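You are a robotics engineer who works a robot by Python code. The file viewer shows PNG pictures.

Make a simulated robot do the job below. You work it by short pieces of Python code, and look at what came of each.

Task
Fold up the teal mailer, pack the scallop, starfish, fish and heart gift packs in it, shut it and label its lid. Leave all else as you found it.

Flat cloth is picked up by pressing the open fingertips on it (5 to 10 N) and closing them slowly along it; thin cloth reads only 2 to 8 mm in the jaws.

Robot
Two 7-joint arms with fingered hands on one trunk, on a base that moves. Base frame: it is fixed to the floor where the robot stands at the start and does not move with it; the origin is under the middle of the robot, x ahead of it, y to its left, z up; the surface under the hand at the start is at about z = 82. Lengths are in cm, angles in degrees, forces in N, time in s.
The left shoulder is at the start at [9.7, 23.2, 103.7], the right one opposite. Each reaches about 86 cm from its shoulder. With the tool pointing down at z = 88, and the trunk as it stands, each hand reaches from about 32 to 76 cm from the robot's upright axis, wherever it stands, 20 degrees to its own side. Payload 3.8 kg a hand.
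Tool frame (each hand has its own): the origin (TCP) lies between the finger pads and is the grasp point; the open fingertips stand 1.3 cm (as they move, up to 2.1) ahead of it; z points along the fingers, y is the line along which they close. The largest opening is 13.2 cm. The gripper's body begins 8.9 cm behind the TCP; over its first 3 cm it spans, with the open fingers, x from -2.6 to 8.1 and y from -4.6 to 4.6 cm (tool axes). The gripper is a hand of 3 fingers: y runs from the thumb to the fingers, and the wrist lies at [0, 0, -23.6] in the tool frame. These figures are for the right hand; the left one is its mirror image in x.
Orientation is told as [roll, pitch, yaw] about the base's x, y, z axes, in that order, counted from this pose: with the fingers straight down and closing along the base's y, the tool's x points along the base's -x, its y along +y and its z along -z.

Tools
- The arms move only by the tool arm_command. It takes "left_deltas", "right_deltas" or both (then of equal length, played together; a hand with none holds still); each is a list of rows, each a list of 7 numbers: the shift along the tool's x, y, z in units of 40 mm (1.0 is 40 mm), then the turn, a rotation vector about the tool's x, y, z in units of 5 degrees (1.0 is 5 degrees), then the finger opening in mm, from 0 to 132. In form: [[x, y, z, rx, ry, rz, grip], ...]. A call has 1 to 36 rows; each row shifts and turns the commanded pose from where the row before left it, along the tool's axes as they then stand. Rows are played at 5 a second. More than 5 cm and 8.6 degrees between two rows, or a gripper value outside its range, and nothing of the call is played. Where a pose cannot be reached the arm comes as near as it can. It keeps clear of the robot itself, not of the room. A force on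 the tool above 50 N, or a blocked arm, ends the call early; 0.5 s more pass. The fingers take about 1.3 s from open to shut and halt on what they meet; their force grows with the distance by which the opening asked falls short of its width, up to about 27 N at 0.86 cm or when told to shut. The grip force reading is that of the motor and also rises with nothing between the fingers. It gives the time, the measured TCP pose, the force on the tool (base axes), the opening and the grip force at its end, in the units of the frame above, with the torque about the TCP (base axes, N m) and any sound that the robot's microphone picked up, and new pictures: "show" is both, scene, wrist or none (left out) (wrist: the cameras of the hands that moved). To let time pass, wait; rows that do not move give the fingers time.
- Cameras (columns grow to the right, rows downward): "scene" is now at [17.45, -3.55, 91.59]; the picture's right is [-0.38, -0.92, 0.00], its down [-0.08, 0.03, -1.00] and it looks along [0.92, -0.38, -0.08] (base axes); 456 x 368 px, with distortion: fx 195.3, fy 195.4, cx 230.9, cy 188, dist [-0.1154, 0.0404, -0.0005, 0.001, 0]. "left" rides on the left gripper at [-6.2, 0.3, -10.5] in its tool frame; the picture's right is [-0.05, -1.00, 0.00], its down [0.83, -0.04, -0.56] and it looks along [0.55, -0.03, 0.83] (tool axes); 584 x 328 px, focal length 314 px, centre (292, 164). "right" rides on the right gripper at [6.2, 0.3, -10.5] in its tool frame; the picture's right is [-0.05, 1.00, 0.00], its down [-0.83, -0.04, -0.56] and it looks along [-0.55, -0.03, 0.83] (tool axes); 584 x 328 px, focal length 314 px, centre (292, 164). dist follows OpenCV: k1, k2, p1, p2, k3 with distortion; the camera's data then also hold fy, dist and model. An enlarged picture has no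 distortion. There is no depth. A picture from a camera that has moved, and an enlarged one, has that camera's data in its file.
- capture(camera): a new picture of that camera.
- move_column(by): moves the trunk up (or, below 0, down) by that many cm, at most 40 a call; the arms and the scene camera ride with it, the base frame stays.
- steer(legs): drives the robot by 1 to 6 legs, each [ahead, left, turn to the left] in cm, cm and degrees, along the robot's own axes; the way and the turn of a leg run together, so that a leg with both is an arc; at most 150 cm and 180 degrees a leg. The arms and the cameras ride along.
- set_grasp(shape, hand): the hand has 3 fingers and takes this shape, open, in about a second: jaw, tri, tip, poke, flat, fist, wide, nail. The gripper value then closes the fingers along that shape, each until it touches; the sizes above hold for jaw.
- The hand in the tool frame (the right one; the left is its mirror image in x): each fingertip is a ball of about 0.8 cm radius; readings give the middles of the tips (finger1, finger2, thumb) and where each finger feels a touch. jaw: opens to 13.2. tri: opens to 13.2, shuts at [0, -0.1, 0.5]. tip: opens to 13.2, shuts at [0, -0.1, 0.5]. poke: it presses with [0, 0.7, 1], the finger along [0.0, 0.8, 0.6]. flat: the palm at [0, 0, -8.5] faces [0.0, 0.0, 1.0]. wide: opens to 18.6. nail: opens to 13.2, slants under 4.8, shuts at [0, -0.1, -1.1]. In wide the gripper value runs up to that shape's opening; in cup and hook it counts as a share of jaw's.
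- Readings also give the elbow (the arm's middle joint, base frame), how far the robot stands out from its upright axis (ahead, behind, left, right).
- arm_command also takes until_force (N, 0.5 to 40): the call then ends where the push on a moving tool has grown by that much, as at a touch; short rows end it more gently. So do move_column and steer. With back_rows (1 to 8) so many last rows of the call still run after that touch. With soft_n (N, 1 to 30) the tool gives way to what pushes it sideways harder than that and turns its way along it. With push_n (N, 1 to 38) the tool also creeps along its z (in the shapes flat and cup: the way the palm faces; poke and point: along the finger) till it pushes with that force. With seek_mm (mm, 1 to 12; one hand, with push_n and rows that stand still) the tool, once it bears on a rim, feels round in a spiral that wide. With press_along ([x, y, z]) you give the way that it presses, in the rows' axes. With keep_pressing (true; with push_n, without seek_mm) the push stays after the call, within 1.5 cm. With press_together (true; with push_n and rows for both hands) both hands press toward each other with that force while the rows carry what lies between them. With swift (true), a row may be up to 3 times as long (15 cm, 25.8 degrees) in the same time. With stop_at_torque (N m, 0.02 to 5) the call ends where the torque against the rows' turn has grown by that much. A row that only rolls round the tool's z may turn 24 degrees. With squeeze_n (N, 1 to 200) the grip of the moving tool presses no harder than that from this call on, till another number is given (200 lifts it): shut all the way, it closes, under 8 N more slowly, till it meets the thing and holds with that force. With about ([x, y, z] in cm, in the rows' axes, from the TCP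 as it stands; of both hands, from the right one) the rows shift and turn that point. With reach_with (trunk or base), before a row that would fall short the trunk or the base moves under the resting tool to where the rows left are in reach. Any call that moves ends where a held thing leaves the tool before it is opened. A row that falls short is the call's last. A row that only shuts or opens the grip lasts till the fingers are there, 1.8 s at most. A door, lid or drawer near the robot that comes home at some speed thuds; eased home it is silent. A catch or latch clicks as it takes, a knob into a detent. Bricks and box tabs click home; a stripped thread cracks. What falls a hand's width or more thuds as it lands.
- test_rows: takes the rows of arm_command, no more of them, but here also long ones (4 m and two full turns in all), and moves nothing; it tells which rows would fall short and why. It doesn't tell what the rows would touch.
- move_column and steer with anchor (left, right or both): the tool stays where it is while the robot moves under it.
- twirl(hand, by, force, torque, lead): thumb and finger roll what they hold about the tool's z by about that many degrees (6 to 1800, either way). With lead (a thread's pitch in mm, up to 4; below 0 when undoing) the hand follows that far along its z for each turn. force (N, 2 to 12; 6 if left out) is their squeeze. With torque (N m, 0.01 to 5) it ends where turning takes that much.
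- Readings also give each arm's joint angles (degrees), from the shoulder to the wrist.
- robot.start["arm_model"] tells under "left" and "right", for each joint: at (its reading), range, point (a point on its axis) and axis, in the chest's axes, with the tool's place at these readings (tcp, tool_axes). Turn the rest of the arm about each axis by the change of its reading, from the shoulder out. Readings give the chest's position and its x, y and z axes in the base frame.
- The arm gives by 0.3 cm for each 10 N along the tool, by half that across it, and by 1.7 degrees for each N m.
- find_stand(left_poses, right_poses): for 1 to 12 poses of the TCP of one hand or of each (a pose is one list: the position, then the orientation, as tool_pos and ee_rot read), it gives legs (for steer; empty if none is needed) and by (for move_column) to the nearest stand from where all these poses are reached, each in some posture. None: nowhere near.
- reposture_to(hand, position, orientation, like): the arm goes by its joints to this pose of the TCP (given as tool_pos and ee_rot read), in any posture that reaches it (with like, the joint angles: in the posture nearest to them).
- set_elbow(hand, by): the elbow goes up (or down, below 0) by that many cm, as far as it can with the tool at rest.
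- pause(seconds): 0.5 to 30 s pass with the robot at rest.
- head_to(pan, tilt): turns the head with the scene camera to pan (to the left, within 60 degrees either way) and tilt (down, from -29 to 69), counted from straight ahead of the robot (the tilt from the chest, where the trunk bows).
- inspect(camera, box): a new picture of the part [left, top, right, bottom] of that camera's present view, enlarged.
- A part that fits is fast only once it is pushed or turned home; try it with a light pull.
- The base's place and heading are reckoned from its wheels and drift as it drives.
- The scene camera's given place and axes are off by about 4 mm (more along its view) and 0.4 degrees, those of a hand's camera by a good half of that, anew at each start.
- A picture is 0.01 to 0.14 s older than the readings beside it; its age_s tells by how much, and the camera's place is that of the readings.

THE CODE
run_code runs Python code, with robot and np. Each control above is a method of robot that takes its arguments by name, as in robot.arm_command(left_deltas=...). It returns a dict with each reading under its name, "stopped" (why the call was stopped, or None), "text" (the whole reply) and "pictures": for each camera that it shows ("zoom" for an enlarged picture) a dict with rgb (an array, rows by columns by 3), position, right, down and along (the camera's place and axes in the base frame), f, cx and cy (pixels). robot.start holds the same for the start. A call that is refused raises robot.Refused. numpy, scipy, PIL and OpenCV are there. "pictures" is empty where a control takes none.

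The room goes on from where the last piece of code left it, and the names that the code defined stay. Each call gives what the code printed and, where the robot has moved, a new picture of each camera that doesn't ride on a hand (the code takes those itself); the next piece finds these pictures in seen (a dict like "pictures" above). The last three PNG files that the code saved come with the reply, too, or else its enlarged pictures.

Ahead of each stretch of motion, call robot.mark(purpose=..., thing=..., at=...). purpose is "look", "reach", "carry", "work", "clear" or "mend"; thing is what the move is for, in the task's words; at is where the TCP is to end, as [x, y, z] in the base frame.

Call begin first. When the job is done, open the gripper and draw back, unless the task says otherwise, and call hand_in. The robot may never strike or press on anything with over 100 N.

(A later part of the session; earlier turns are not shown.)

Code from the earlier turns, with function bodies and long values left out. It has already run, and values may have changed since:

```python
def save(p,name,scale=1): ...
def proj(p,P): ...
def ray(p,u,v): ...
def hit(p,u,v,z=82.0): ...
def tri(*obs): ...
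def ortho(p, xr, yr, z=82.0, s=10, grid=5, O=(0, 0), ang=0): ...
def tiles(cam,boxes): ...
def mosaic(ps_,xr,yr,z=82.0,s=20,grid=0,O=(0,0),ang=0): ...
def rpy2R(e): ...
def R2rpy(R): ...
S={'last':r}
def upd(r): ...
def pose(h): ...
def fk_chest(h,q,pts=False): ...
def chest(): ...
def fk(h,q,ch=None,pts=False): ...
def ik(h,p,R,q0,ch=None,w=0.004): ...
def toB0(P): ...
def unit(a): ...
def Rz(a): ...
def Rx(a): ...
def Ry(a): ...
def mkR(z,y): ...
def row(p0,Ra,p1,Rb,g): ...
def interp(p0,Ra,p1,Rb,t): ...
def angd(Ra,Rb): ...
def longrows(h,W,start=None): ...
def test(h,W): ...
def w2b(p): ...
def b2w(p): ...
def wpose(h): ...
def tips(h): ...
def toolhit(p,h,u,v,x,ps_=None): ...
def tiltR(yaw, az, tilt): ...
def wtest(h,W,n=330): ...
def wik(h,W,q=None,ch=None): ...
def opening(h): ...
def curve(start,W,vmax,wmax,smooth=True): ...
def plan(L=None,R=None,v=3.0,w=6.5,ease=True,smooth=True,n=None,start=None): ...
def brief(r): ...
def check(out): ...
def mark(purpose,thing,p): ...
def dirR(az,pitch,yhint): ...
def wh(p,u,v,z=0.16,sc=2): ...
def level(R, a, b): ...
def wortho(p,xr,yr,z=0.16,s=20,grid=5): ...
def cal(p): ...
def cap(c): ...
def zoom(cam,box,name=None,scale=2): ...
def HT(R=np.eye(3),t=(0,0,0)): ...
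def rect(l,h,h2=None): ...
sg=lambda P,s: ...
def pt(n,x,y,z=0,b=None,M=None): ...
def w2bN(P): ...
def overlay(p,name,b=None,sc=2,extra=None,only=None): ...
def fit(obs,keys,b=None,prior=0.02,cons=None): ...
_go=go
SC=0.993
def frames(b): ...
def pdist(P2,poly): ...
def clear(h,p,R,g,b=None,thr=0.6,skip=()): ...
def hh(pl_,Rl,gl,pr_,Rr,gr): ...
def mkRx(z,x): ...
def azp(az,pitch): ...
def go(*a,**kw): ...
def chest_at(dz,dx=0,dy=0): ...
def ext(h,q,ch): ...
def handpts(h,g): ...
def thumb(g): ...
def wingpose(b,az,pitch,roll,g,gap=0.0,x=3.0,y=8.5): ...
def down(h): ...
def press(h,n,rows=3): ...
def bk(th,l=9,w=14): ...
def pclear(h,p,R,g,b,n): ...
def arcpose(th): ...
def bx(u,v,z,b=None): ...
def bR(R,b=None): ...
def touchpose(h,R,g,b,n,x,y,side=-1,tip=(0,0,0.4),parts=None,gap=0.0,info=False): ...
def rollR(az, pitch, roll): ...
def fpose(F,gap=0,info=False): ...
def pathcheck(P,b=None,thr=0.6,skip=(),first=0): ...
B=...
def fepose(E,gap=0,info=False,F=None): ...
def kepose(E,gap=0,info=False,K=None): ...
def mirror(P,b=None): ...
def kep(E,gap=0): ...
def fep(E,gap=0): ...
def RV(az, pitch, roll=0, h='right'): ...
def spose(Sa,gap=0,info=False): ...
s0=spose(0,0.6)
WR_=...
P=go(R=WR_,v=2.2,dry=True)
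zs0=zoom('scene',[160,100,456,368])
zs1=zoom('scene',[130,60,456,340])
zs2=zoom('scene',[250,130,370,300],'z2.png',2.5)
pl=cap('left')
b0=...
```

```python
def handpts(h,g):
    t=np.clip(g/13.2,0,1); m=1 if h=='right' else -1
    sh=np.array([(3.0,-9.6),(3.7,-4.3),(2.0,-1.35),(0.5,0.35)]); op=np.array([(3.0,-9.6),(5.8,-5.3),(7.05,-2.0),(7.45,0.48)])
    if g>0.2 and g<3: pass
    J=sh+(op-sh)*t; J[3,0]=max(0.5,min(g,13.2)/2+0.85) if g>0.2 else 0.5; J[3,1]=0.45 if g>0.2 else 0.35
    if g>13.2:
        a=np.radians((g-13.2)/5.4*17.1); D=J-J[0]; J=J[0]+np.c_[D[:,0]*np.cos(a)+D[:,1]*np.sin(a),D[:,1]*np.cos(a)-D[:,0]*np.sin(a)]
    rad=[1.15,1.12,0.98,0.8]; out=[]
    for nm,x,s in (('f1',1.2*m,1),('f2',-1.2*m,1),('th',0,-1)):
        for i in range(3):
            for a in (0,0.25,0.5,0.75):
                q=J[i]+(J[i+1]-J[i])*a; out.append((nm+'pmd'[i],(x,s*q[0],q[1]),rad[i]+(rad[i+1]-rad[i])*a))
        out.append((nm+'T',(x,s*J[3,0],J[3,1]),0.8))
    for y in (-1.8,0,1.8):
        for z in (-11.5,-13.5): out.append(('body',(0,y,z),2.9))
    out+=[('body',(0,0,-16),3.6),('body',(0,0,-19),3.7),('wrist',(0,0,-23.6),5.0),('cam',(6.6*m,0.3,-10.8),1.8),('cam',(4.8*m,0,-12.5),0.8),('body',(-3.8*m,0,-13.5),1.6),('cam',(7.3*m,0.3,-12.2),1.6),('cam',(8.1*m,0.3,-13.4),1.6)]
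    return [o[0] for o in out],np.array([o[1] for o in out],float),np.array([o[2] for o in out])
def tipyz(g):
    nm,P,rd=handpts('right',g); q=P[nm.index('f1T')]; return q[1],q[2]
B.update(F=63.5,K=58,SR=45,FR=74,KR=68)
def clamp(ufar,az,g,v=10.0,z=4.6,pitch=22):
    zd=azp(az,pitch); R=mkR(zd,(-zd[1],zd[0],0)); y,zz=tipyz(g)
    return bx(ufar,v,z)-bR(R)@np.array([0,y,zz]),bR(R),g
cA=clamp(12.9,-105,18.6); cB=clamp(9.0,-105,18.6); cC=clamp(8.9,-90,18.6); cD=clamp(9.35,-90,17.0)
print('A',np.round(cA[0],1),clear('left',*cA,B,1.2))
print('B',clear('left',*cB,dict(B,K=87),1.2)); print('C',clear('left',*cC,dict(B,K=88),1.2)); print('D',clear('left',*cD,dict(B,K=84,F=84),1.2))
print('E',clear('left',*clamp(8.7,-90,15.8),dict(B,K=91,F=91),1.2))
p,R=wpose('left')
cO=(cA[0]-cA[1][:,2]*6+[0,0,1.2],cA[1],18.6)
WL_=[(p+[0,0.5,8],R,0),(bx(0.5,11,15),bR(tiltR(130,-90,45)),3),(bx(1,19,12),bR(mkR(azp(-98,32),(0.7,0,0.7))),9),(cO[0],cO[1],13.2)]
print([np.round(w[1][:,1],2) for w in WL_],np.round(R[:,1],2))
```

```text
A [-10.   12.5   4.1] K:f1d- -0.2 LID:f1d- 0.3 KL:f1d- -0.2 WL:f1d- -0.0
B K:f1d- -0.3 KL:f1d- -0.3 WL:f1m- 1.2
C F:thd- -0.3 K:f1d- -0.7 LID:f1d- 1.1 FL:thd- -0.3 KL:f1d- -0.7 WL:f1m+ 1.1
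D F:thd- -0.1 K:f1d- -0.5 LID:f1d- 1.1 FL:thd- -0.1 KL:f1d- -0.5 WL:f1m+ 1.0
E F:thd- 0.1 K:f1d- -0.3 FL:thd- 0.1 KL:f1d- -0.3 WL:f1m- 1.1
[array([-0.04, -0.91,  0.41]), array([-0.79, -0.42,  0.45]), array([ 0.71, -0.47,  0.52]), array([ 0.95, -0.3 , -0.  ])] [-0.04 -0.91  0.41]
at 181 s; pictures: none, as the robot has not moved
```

```python
cA=clamp(13.2,-105,18.6,z=4.1); cB=clamp(9.5,-105,18.6,z=4.3); cC=clamp(9.4,-90,18.6,z=4.4); cD=clamp(9.6,-90,17.2,z=4.6)
print('A',np.round(cA[0],1),clear('left',*cA,B,1.2))
print('B',clear('left',*cB,dict(B,K=85),1.2)); print('C',clear('left',*cC,dict(B,K=83),1.2)); print('D',clear('left',*cD,dict(B,K=82,F=84),1.2))
cO=(cA[0]+bR(np.eye(3))@[0.5,6.5,1.2],cA[1],13.2)
WL_=[(p+[0,0.5,9],R,0),(bx(0.5,11,16),bR(tiltR(205,-92,42)),3),(bx(2,19,12),bR(tiltR(240,-100,58)),9),cO]
print(wtest('left',WL_+[cA,cB,cC,cD])); q=wik('left',WL_+[cA,cB,cC,cD])
RRh=bR(tiltR(0,90,22)); pRh=bx(1.4,-2.5,1.25)-RRh@np.array([0,-0.3,0.35])
s45=spose(48,0.5)
WR_=[spose(75),s45,(s45[0]+[-6.5,-0.5,1],s45[1],0),(bx(-13,-14,13),bR(RV(66,28)),0),(bx(-5,-6,15),bR(tiltR(0,85,38)),0),(pRh+[0,0,7],RRh,0),(pRh+[0,0,1.2],RRh,0)]
P=go(L=WL_,R=WR_,v=2.4,dry=True); bad=pathcheck(P,first=7)
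```

```text
A [-9.7 12.5  3.6] K:f1d- 0.3 LID:f1d- 0.8 KL:f1d- 0.3 WL:f1m- 0.4
B K:f1d- -0.0 KL:f1d- -0.0
C F:thd- -0.6 K:f1d- -0.7 FL:thd- -0.6 KL:f1d- -0.7
D F:thd- -0.1 K:f1d- -0.5 LID:f1d- 1.0 FL:thd- -0.1 KL:f1d- -0.5 WL:f1m+ 1.0
every row is in reach left fingertips at the last pose, as now bent (base frame): [[34.0, -1.0, 86.3], [34.4, -0.3, 84.0], [34.5, -0.6, 85.2]]
   [-11.4   3.3  10.3] [ 123.   42. -129.   97.  -29.   30.  120.] 0.0 0.0 elbow [-26.  30.  51.]
   [-12.2  12.1  16. ] [ 113.   68. -118.  101.  -21.   42.  122.] 0.0 0.0 elbow [-32.  44.  48.]
   [-10.4  20.   12. ] [  93.   67. -113.   76.   -3.   68.  133.] 0.0 0.0 elbow [-31.  45.  40.]
   [-8.9 18.9  4.8] [  79.   49. -109.   46.    4.   86.  142.] 0.0 0.0 elbow [-27.  40.  30.]
   [-9.7 12.5  3.6] [  81.   47. -109.   55.    5.   75.  143.] 0.0 0.0 elbow [-26.  38.  30.]
   [-13.4  12.6   3.8] [  82.   53. -110.   69.    5.   68.  141.] 0.0 0.0 elbow [-28.  41.  32.]
   [-13.6  10.    3.9] [  81.   60. -109.   87.   13.   45.  139.] 0.0 0.0 elbow [-30.  45.  34.]
   [-12.7  10.4   4.3] [  82.   60. -110.   85.   14.   47.  139.] 0.0 0.0 elbow [-30.  44.  34.]
rows 27 test: right hand would fall short: row 14, 15 (row 14: joint 4, 5 at its end (1 is at the shoulder); short by 1.1 cm and 3.0 degrees; another posture of the arm reaches the last pose; with reach_with the robot looks for a place from which the rows are in reach)
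left 
hands 10.9
at 184 s; pictures: scene
```

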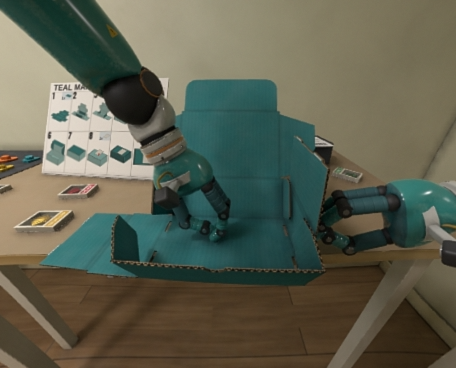

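```python
WR_=[(s45[0]+[-6,0,1],s45[1],0),(bx(-11,-16,10.5),bR(RV(62,30)),0),(bx(-4,-7,14),bR(tiltR(0,80,36)),0),(pRh+[0,0,7],RRh,0),(pRh+[0,0,1.2],RRh,0)]
mark('clear','teal mailer right side wall',s45[0])
r=go(R=[spose(75),s45],v=1.6)
zs1=zoom('scene',[160,100,456,368]); overlay(zs1,'z.png',sc=2.5)
P=go(L=WL_,R=WR_,v=2.4,dry=True); bad=pathcheck(P)
```

```text
t=186.7 stopped=None
 L p=[-11.36, 2.88, 1.44] z=[-0.01, -0.41, -0.91] y=[-0.04, -0.91, 0.41] F=[-3.7, 2.0, 24.6] open=0.00 gf=27.0
 R p=[-18.82, -16.09, 2.91] z=[0.66, 0.75, 0.0] y=[0.0, -0.0, 1.0] F=[0.1, 0.1, -0.5] open=0.00 gf=27.1
  left_still pressing with: 24
  right joints allow a turn about the tool's z of: [300.0, -80.0]
rows 21 test: every row is in reach
left 
right 0 [-20.1 -16.1   2.9] SR:f1d- 0.1 TR:f1d- 0.3 IR:f1m- 0.6
hands 15.6
at 188 s; pictures: scene, z.png
```

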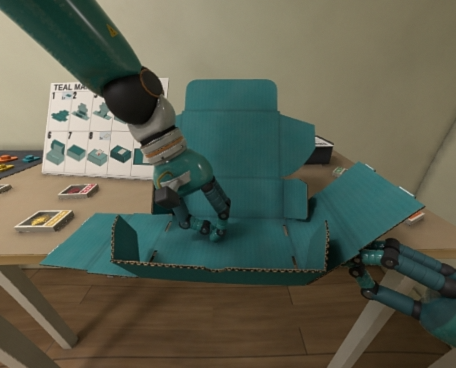

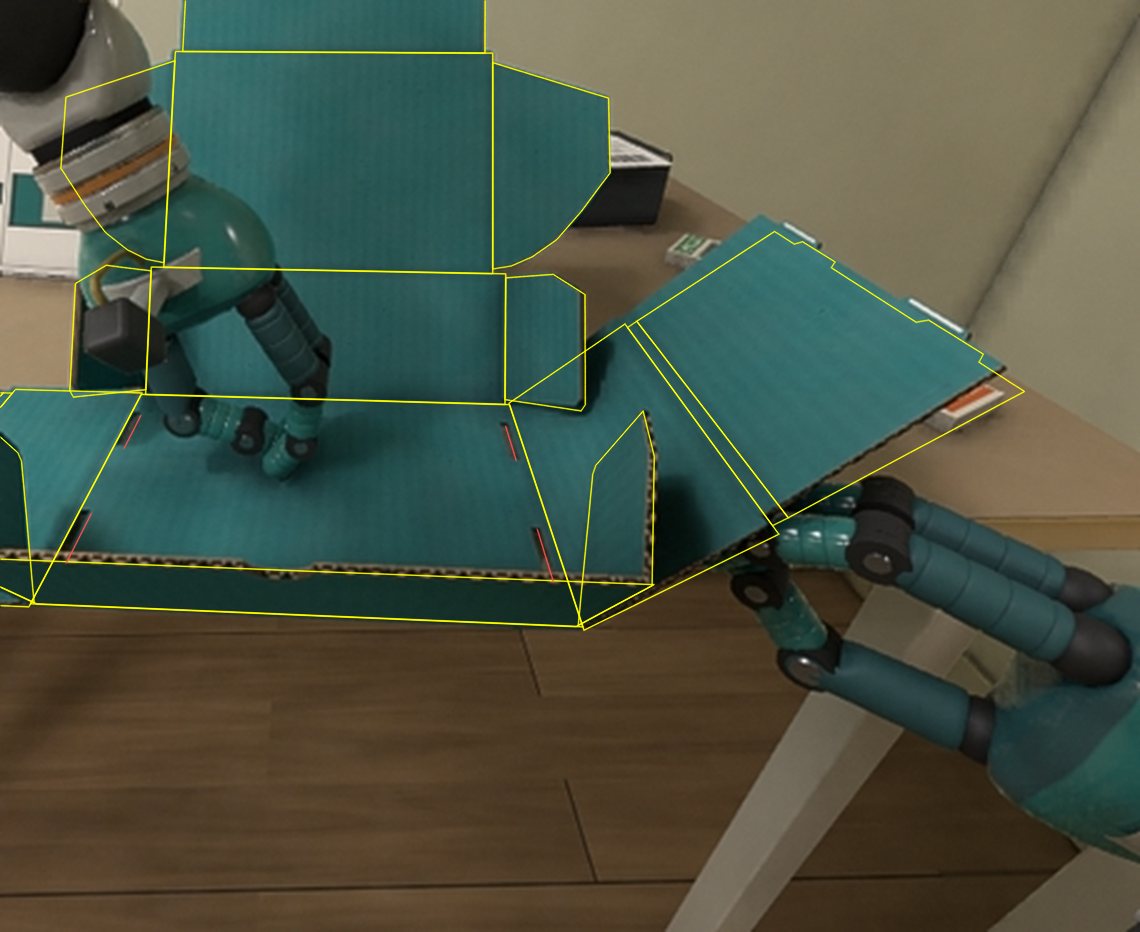

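```python
B['SR']=48
WL_[-1]=(cO[0]+[0,0,1.0],cO[1],13.2)
mark('reach','teal mailer front and back walls',cA[0])
r=go(L=WL_,R=WR_,v=2.4)
r=go(R=[(pRh+[0,0,-1.0],RRh,0)],v=0.45,ease=False,until_force=6,quiet=True)
press('right',15,2)
print(r['left_shape'],wpose('left')[0]-cO[0])
zs1=zoom('scene',[0,60,400,330]); overlay(zs1,'z.png',sc=2.5)
pl=cap('left'); overlay(pl,'l.png')
```

```text
t=194.6 stopped=None
 L p=[-9.02, 19.12, 4.44] z=[-0.28, -0.88, -0.38] y=[0.95, -0.3, -0.01] F=[0.2, 0.1, -0.2] open=13.18 gf=0.1
 R p=[-12.1, -1.36, 2.76] z=[0.02, 0.38, -0.93] y=[0.04, 0.92, 0.38] F=[0.3, 0.4, 0.3] open=0.00 gf=26.3
  left joints allow a turn about the tool's z of: [330.0, -40.0]
  right joints allow a turn about the tool's z of: [230.0, -150.0]
t=197.7 stopped=None
 L p=[-9.03, 19.09, 4.33] z=[-0.28, -0.88, -0.38] y=[0.95, -0.3, -0.01] F=[0.6, 0.7, 0.7] open=13.18 gf=0.1
 R p=[-11.82, -1.04, 1.41] z=[0.02, 0.38, -0.93] y=[0.04, 0.93, 0.38] F=[-2.7, -2.0, 17.6] open=0.00 gf=27.4
  left_mean force: [-0.1, 0.13, 0.08]
  right_mean force: [-1.55, -0.69, 13.71]
  right_still pressing with: 15
  right joints allow a turn about the tool's z of: [230.0, -150.0]
wide [-0.15115369  0.15825041 -0.48197765]
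at 198 s; pictures: scene, z.png, l.png
```

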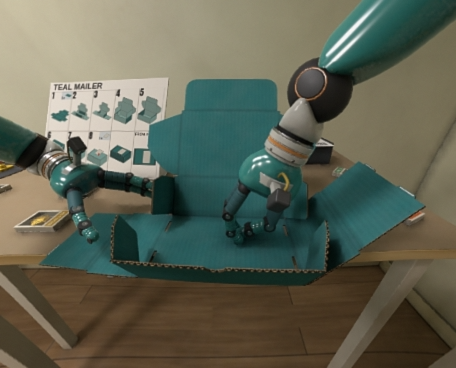

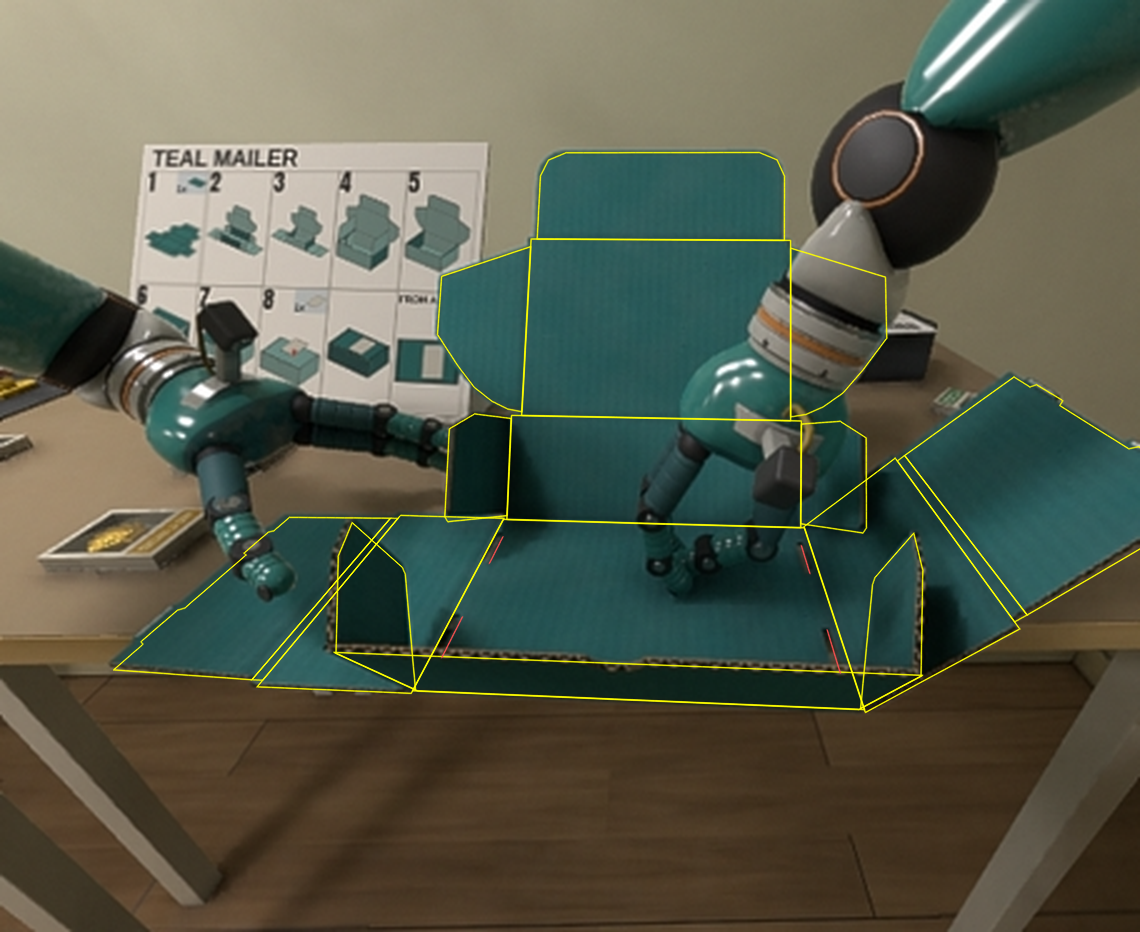

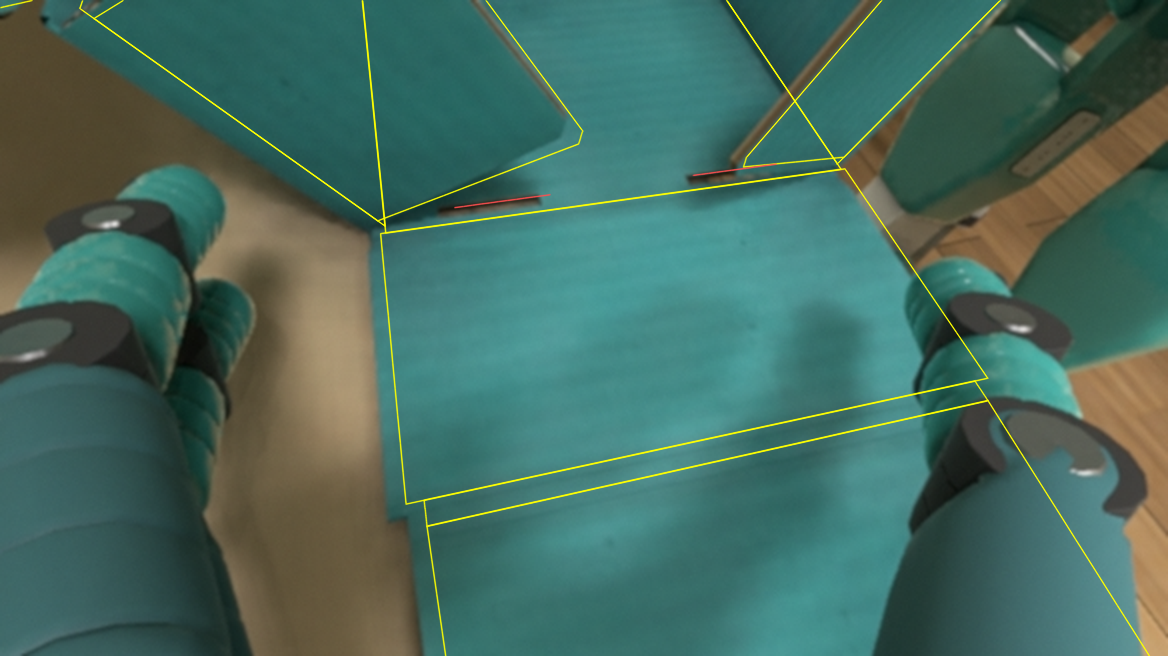

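```python
B.update(u=-12.95,v=1.25)
cA=clamp(13.4,-105,18.6,z=4.1); cB=clamp(9.6,-105,18.6,z=4.3); cC=clamp(9.8,-90,18.6,z=4.4); cD=clamp(9.9,-90,17.5,z=4.6)
WL_=[(cA[0]+[0.4,4.0,0.4],cA[1],18.6),cA]
P=go(L=WL_,v=1.0,dry=True); pathcheck(P,thr=0.3)
r=go(L=WL_,v=1.0,quiet=True)
mark('work','teal mailer front and back walls',cD[0])
r=go(L=[cB,cC,cD],v=0.8,w=3,hold=2)
zs1=zoom('scene',[60,40,400,330]); overlay(zs1,'z.png',dict(B,K=83,F=82),sc=2.5,extra=tips('left'))
pl=cap('left'); overlay(pl,'l.png',dict(B,K=83,F=82))
```

```text
rows 9 test: every row is in reach
left 
t=204.8 stopped=None
 L p=[-12.39, 10.51, 4.26] z=[-0.04, -0.93, -0.37] y=[1.0, -0.05, -0.0] F=[-1.0, 3.5, -0.8] open=18.14 gf=5.2
 R p=[-11.83, -1.05, 1.41] z=[0.02, 0.37, -0.93] y=[0.04, 0.93, 0.37] F=[0.5, -1.6, 14.0] open=0.00 gf=27.3
  left_mean force: [0.42, 2.89, -1.27]
  left_touch: [[-1.4, 7.72, -3.0], None, [-0.26, -8.58, -2.75]]
  right_mean force: [-1.37, -1.02, 13.58]
  right_still pressing with: 15
  left joints allow a turn about the tool's z of: [360.0, -50.0]
at 206 s; pictures: scene, z.png, l.png
```

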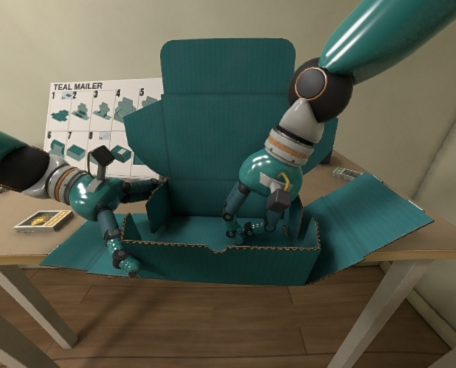

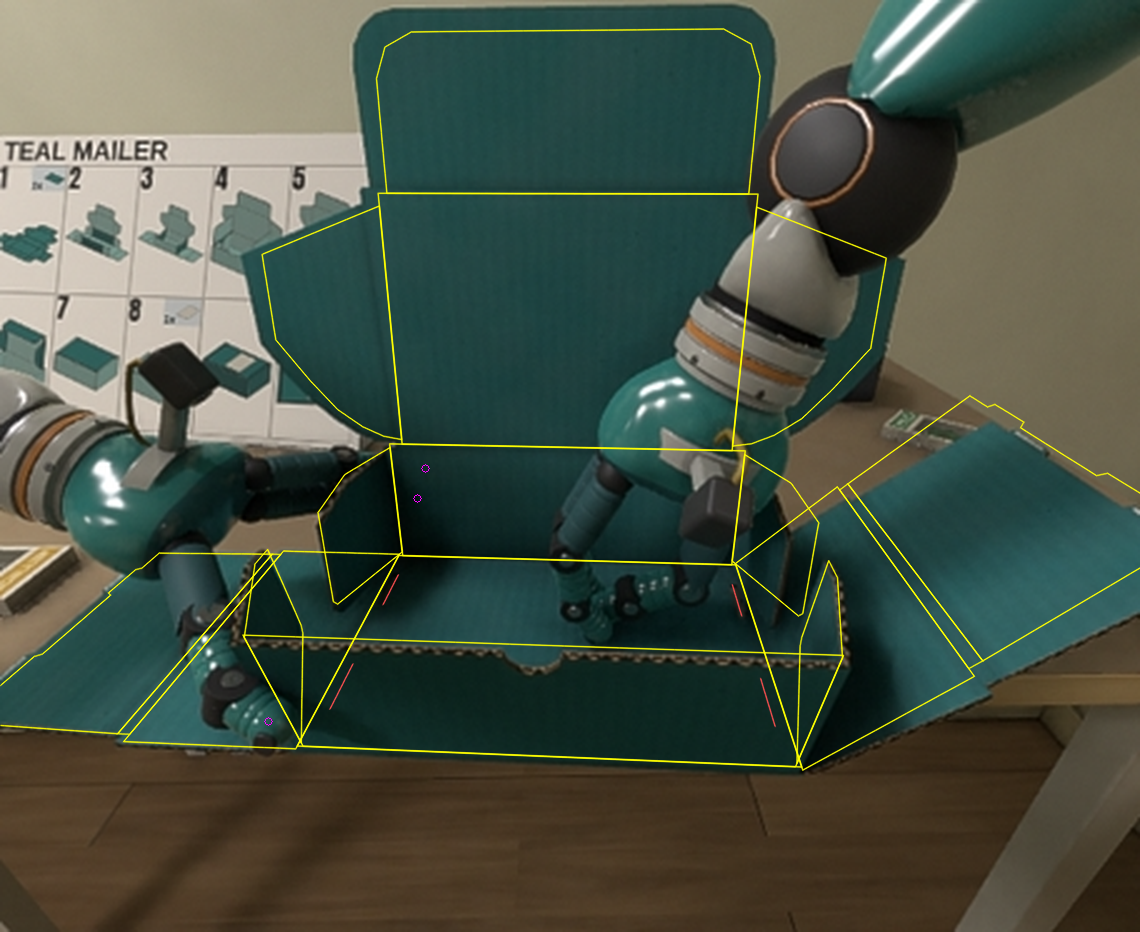

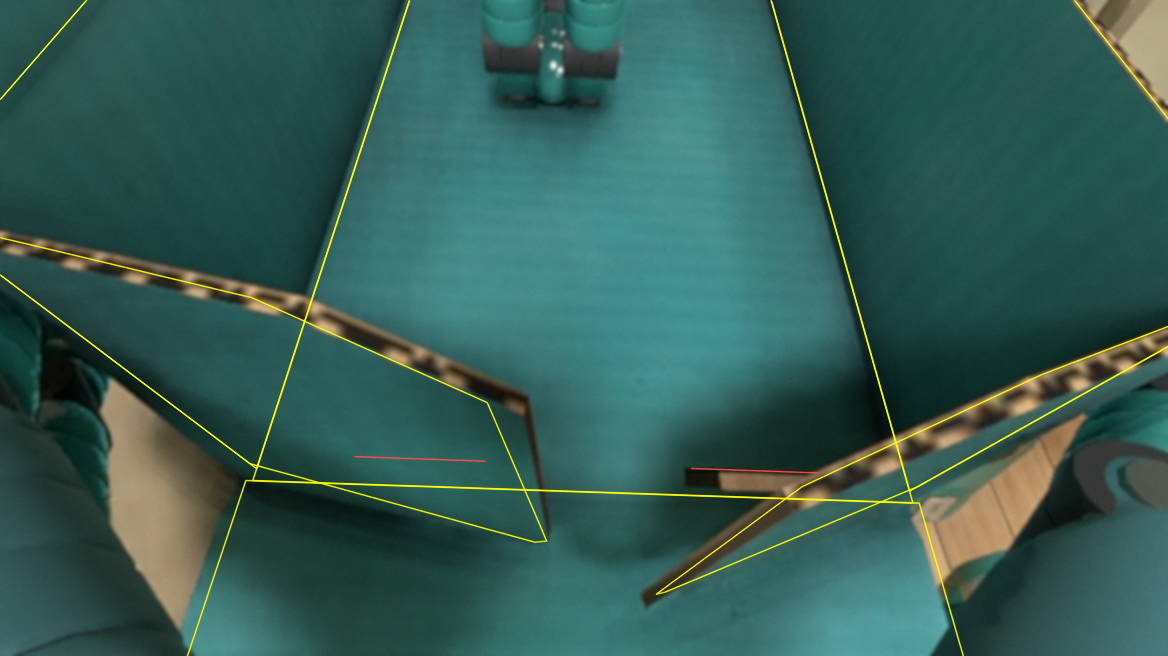

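```python
p,R=wpose('left')
r=go(L=[(p+bR(np.eye(3))@[0.5,1.25,0.3],R,16.7)],v=0.35,hold=5)
print(r['left_fingertips'])
zs1=zoom('scene',[60,20,456,330]); overlay(zs1,'z.png',dict(B,K=84,F=86,SR=40),sc=2.5,extra=tips('left'))
pl=cap('left'); overlay(pl,'l.png',dict(B,K=84,F=86))
```

```text
t=211.1 stopped=None
 L p=[-11.6, 11.5, 4.46] z=[-0.04, -0.92, -0.38] y=[1.0, -0.04, -0.0] F=[-0.1, 0.8, 0.4] open=16.08 gf=0.6
 R p=[-11.79, -1.03, 1.41] z=[0.02, 0.37, -0.93] y=[0.04, 0.93, 0.37] F=[-0.8, -1.0, 16.8] open=0.00 gf=27.6
  left_mean force: [-1.23, 0.71, 0.84]
  left_touch: [[-1.28, 7.72, -1.69], None, [-0.12, -8.08, -1.25]]
  right_mean force: [-0.76, -0.99, 15.96]
  right_still pressing with: 15
  left joints allow a turn about the tool's z of: [360.0, -50.0]
[[-1.19, 8.78, -0.43], [1.18, 8.9, -0.41], [-0.06, -9.16, -0.56]]
at 213 s; pictures: scene, z.png, l.png
```

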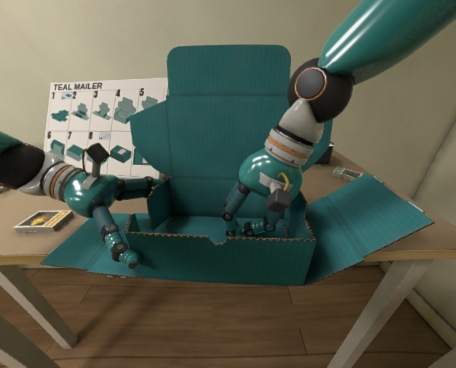

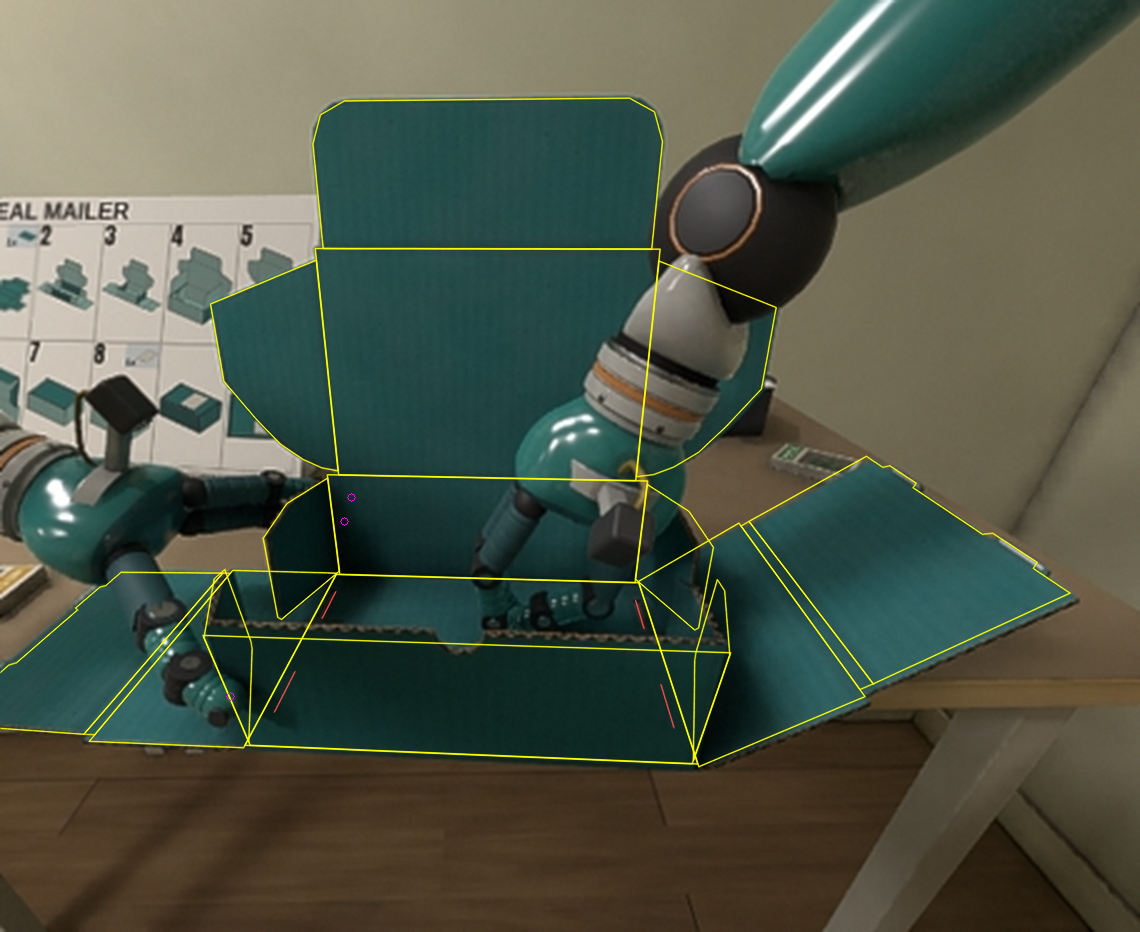

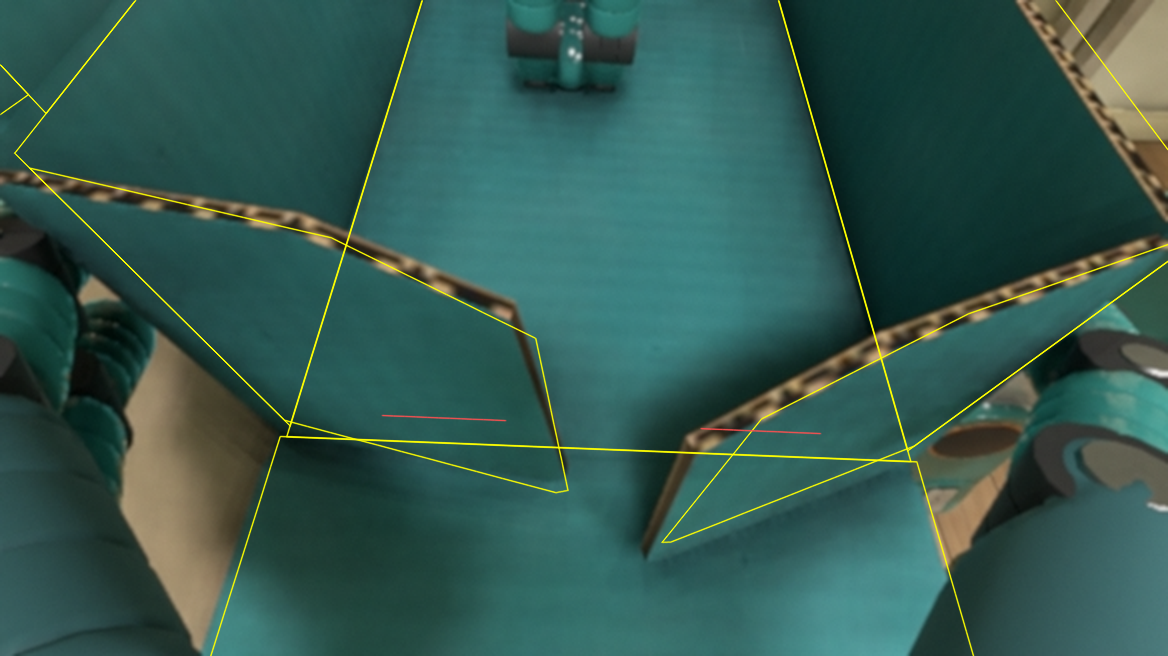

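```python
import inspect as _i
ps=zoom('scene',[60,20,456,330]); 
B.update(K=83.5,F=90,SR=39,FR=78,KR=78)
overlay(ps,'a.png',sc=2.5)
pl=cap('left'); pr=cap('right'); save(pl,'b.png',2); save(pr,'c.png',2)
```

```text
at 216 s; pictures: a.png, b.png, c.png
```

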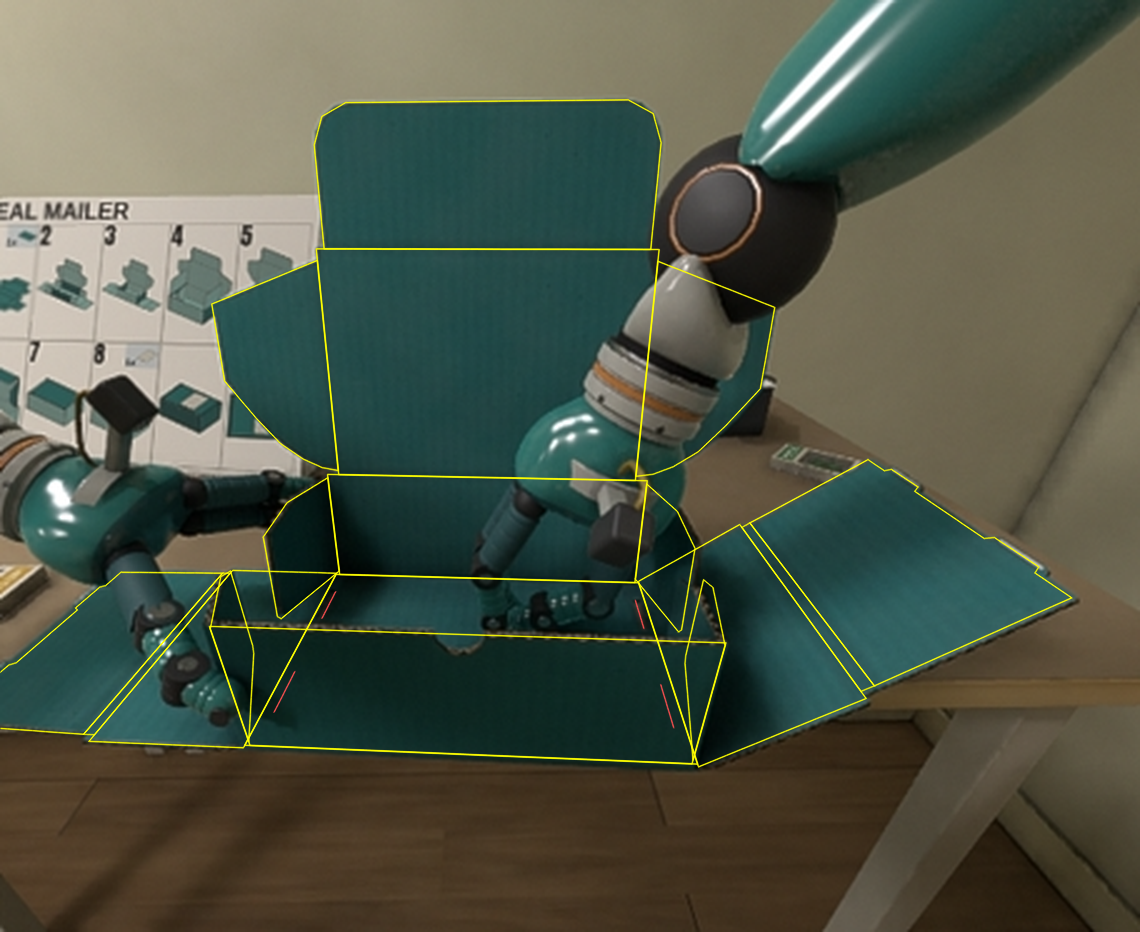

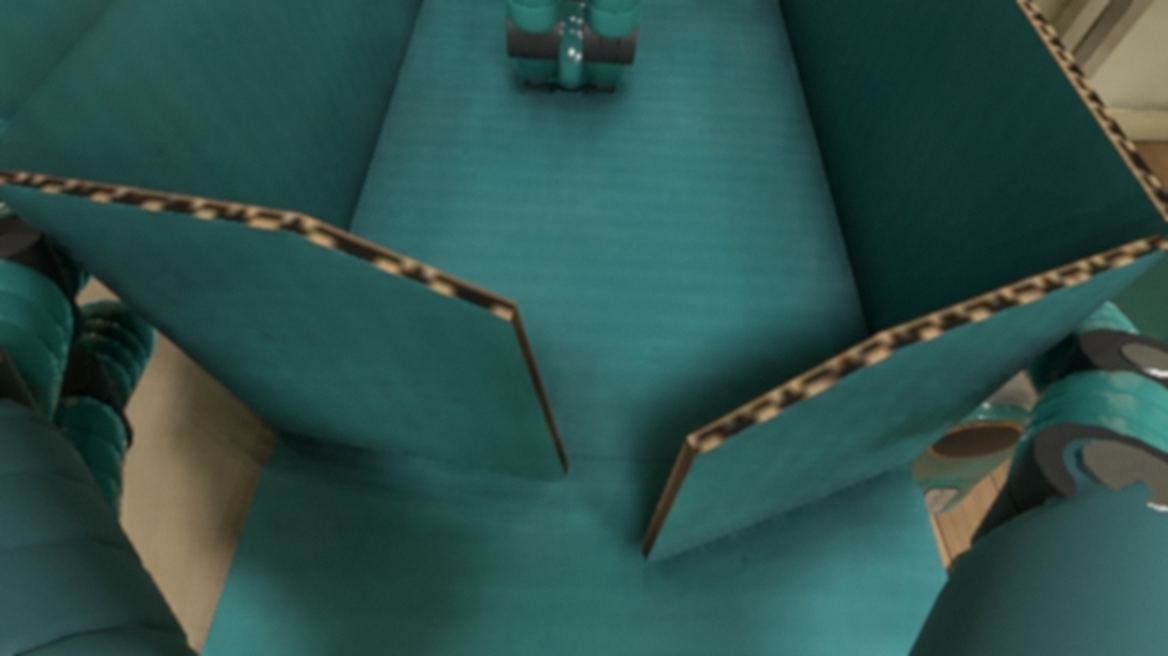

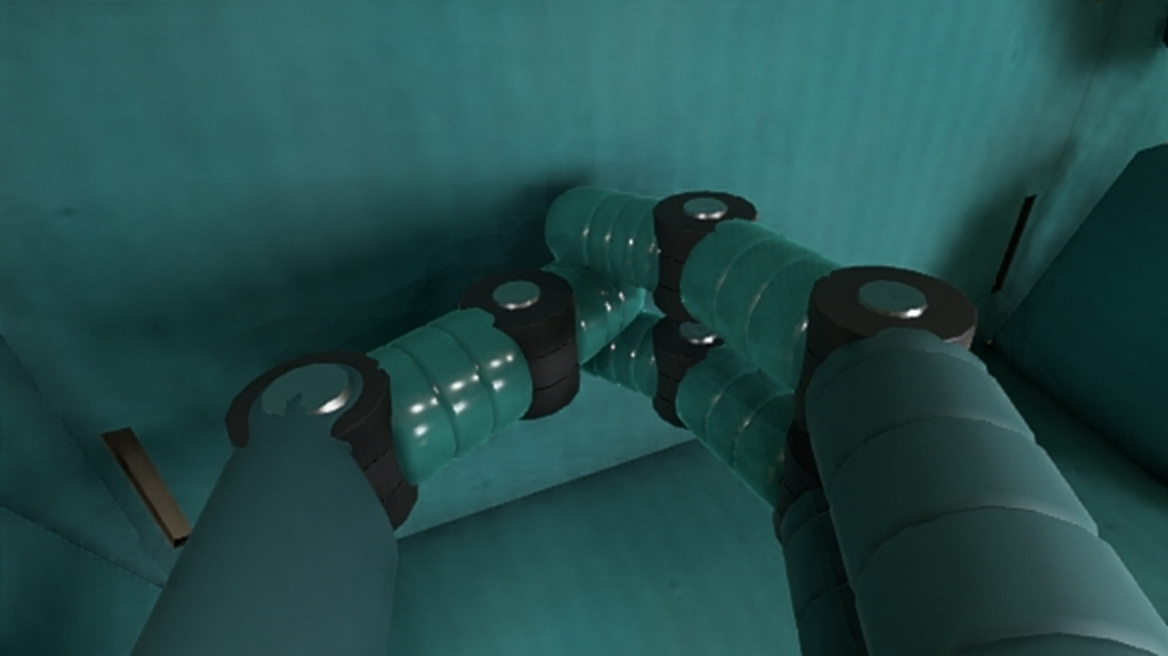

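```python
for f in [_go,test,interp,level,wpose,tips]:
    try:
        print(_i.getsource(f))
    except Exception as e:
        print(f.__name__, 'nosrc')
brief(S['last']); print(S['g']); print(SC)
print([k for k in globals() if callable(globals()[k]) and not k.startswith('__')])
```

```text
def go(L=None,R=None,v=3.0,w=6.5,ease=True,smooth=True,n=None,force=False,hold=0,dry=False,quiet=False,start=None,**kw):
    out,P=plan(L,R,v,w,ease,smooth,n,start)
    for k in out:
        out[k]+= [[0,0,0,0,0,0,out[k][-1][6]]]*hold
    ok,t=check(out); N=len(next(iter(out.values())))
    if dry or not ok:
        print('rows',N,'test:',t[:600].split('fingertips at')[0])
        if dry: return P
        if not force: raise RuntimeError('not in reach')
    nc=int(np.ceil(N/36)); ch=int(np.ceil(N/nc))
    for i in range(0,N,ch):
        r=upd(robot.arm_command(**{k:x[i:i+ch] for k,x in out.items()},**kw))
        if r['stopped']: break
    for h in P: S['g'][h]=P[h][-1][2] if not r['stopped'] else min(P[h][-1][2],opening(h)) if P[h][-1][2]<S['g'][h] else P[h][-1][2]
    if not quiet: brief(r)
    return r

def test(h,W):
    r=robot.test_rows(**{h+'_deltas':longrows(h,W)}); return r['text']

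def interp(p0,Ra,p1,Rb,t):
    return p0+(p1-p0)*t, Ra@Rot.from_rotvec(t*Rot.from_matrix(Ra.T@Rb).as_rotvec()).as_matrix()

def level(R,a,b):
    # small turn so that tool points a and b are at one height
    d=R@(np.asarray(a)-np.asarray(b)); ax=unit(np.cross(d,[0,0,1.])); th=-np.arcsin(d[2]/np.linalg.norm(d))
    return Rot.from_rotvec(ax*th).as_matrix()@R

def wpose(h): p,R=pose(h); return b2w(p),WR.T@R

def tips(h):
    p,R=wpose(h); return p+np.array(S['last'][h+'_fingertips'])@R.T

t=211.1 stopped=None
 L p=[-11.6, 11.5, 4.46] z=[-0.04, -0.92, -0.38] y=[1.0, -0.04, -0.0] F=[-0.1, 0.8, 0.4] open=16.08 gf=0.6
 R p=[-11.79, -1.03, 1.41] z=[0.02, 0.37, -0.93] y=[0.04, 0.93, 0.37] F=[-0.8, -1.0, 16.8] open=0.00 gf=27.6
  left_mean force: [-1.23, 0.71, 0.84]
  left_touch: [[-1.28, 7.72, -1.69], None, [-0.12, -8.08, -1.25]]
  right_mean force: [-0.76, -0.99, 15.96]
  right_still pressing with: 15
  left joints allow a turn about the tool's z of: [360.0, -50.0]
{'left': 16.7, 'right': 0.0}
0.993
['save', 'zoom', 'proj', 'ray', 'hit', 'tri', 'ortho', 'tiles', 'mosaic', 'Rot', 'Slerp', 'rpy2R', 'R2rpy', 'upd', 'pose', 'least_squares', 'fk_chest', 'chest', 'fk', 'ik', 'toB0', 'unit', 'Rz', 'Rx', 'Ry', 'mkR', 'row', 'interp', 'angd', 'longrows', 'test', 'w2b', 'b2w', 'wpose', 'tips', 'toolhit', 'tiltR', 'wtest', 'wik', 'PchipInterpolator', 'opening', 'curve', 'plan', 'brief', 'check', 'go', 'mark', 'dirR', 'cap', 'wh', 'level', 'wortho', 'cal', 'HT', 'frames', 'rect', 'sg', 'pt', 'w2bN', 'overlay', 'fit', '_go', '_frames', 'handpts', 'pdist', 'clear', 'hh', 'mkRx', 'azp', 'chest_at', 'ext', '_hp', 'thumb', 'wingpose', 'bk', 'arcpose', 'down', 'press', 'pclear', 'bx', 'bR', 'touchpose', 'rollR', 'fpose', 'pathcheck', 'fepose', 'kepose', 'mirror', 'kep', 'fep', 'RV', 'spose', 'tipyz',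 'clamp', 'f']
at 216 s; pictures: none, as the robot has not moved
```

```python
p1=zoom('scene',[200,130,456,300],'a.png',3)
p2=zoom('scene',[60,130,260,300],'b.png',3)
```

```text
at 219 s; pictures: a.png, b.png
```

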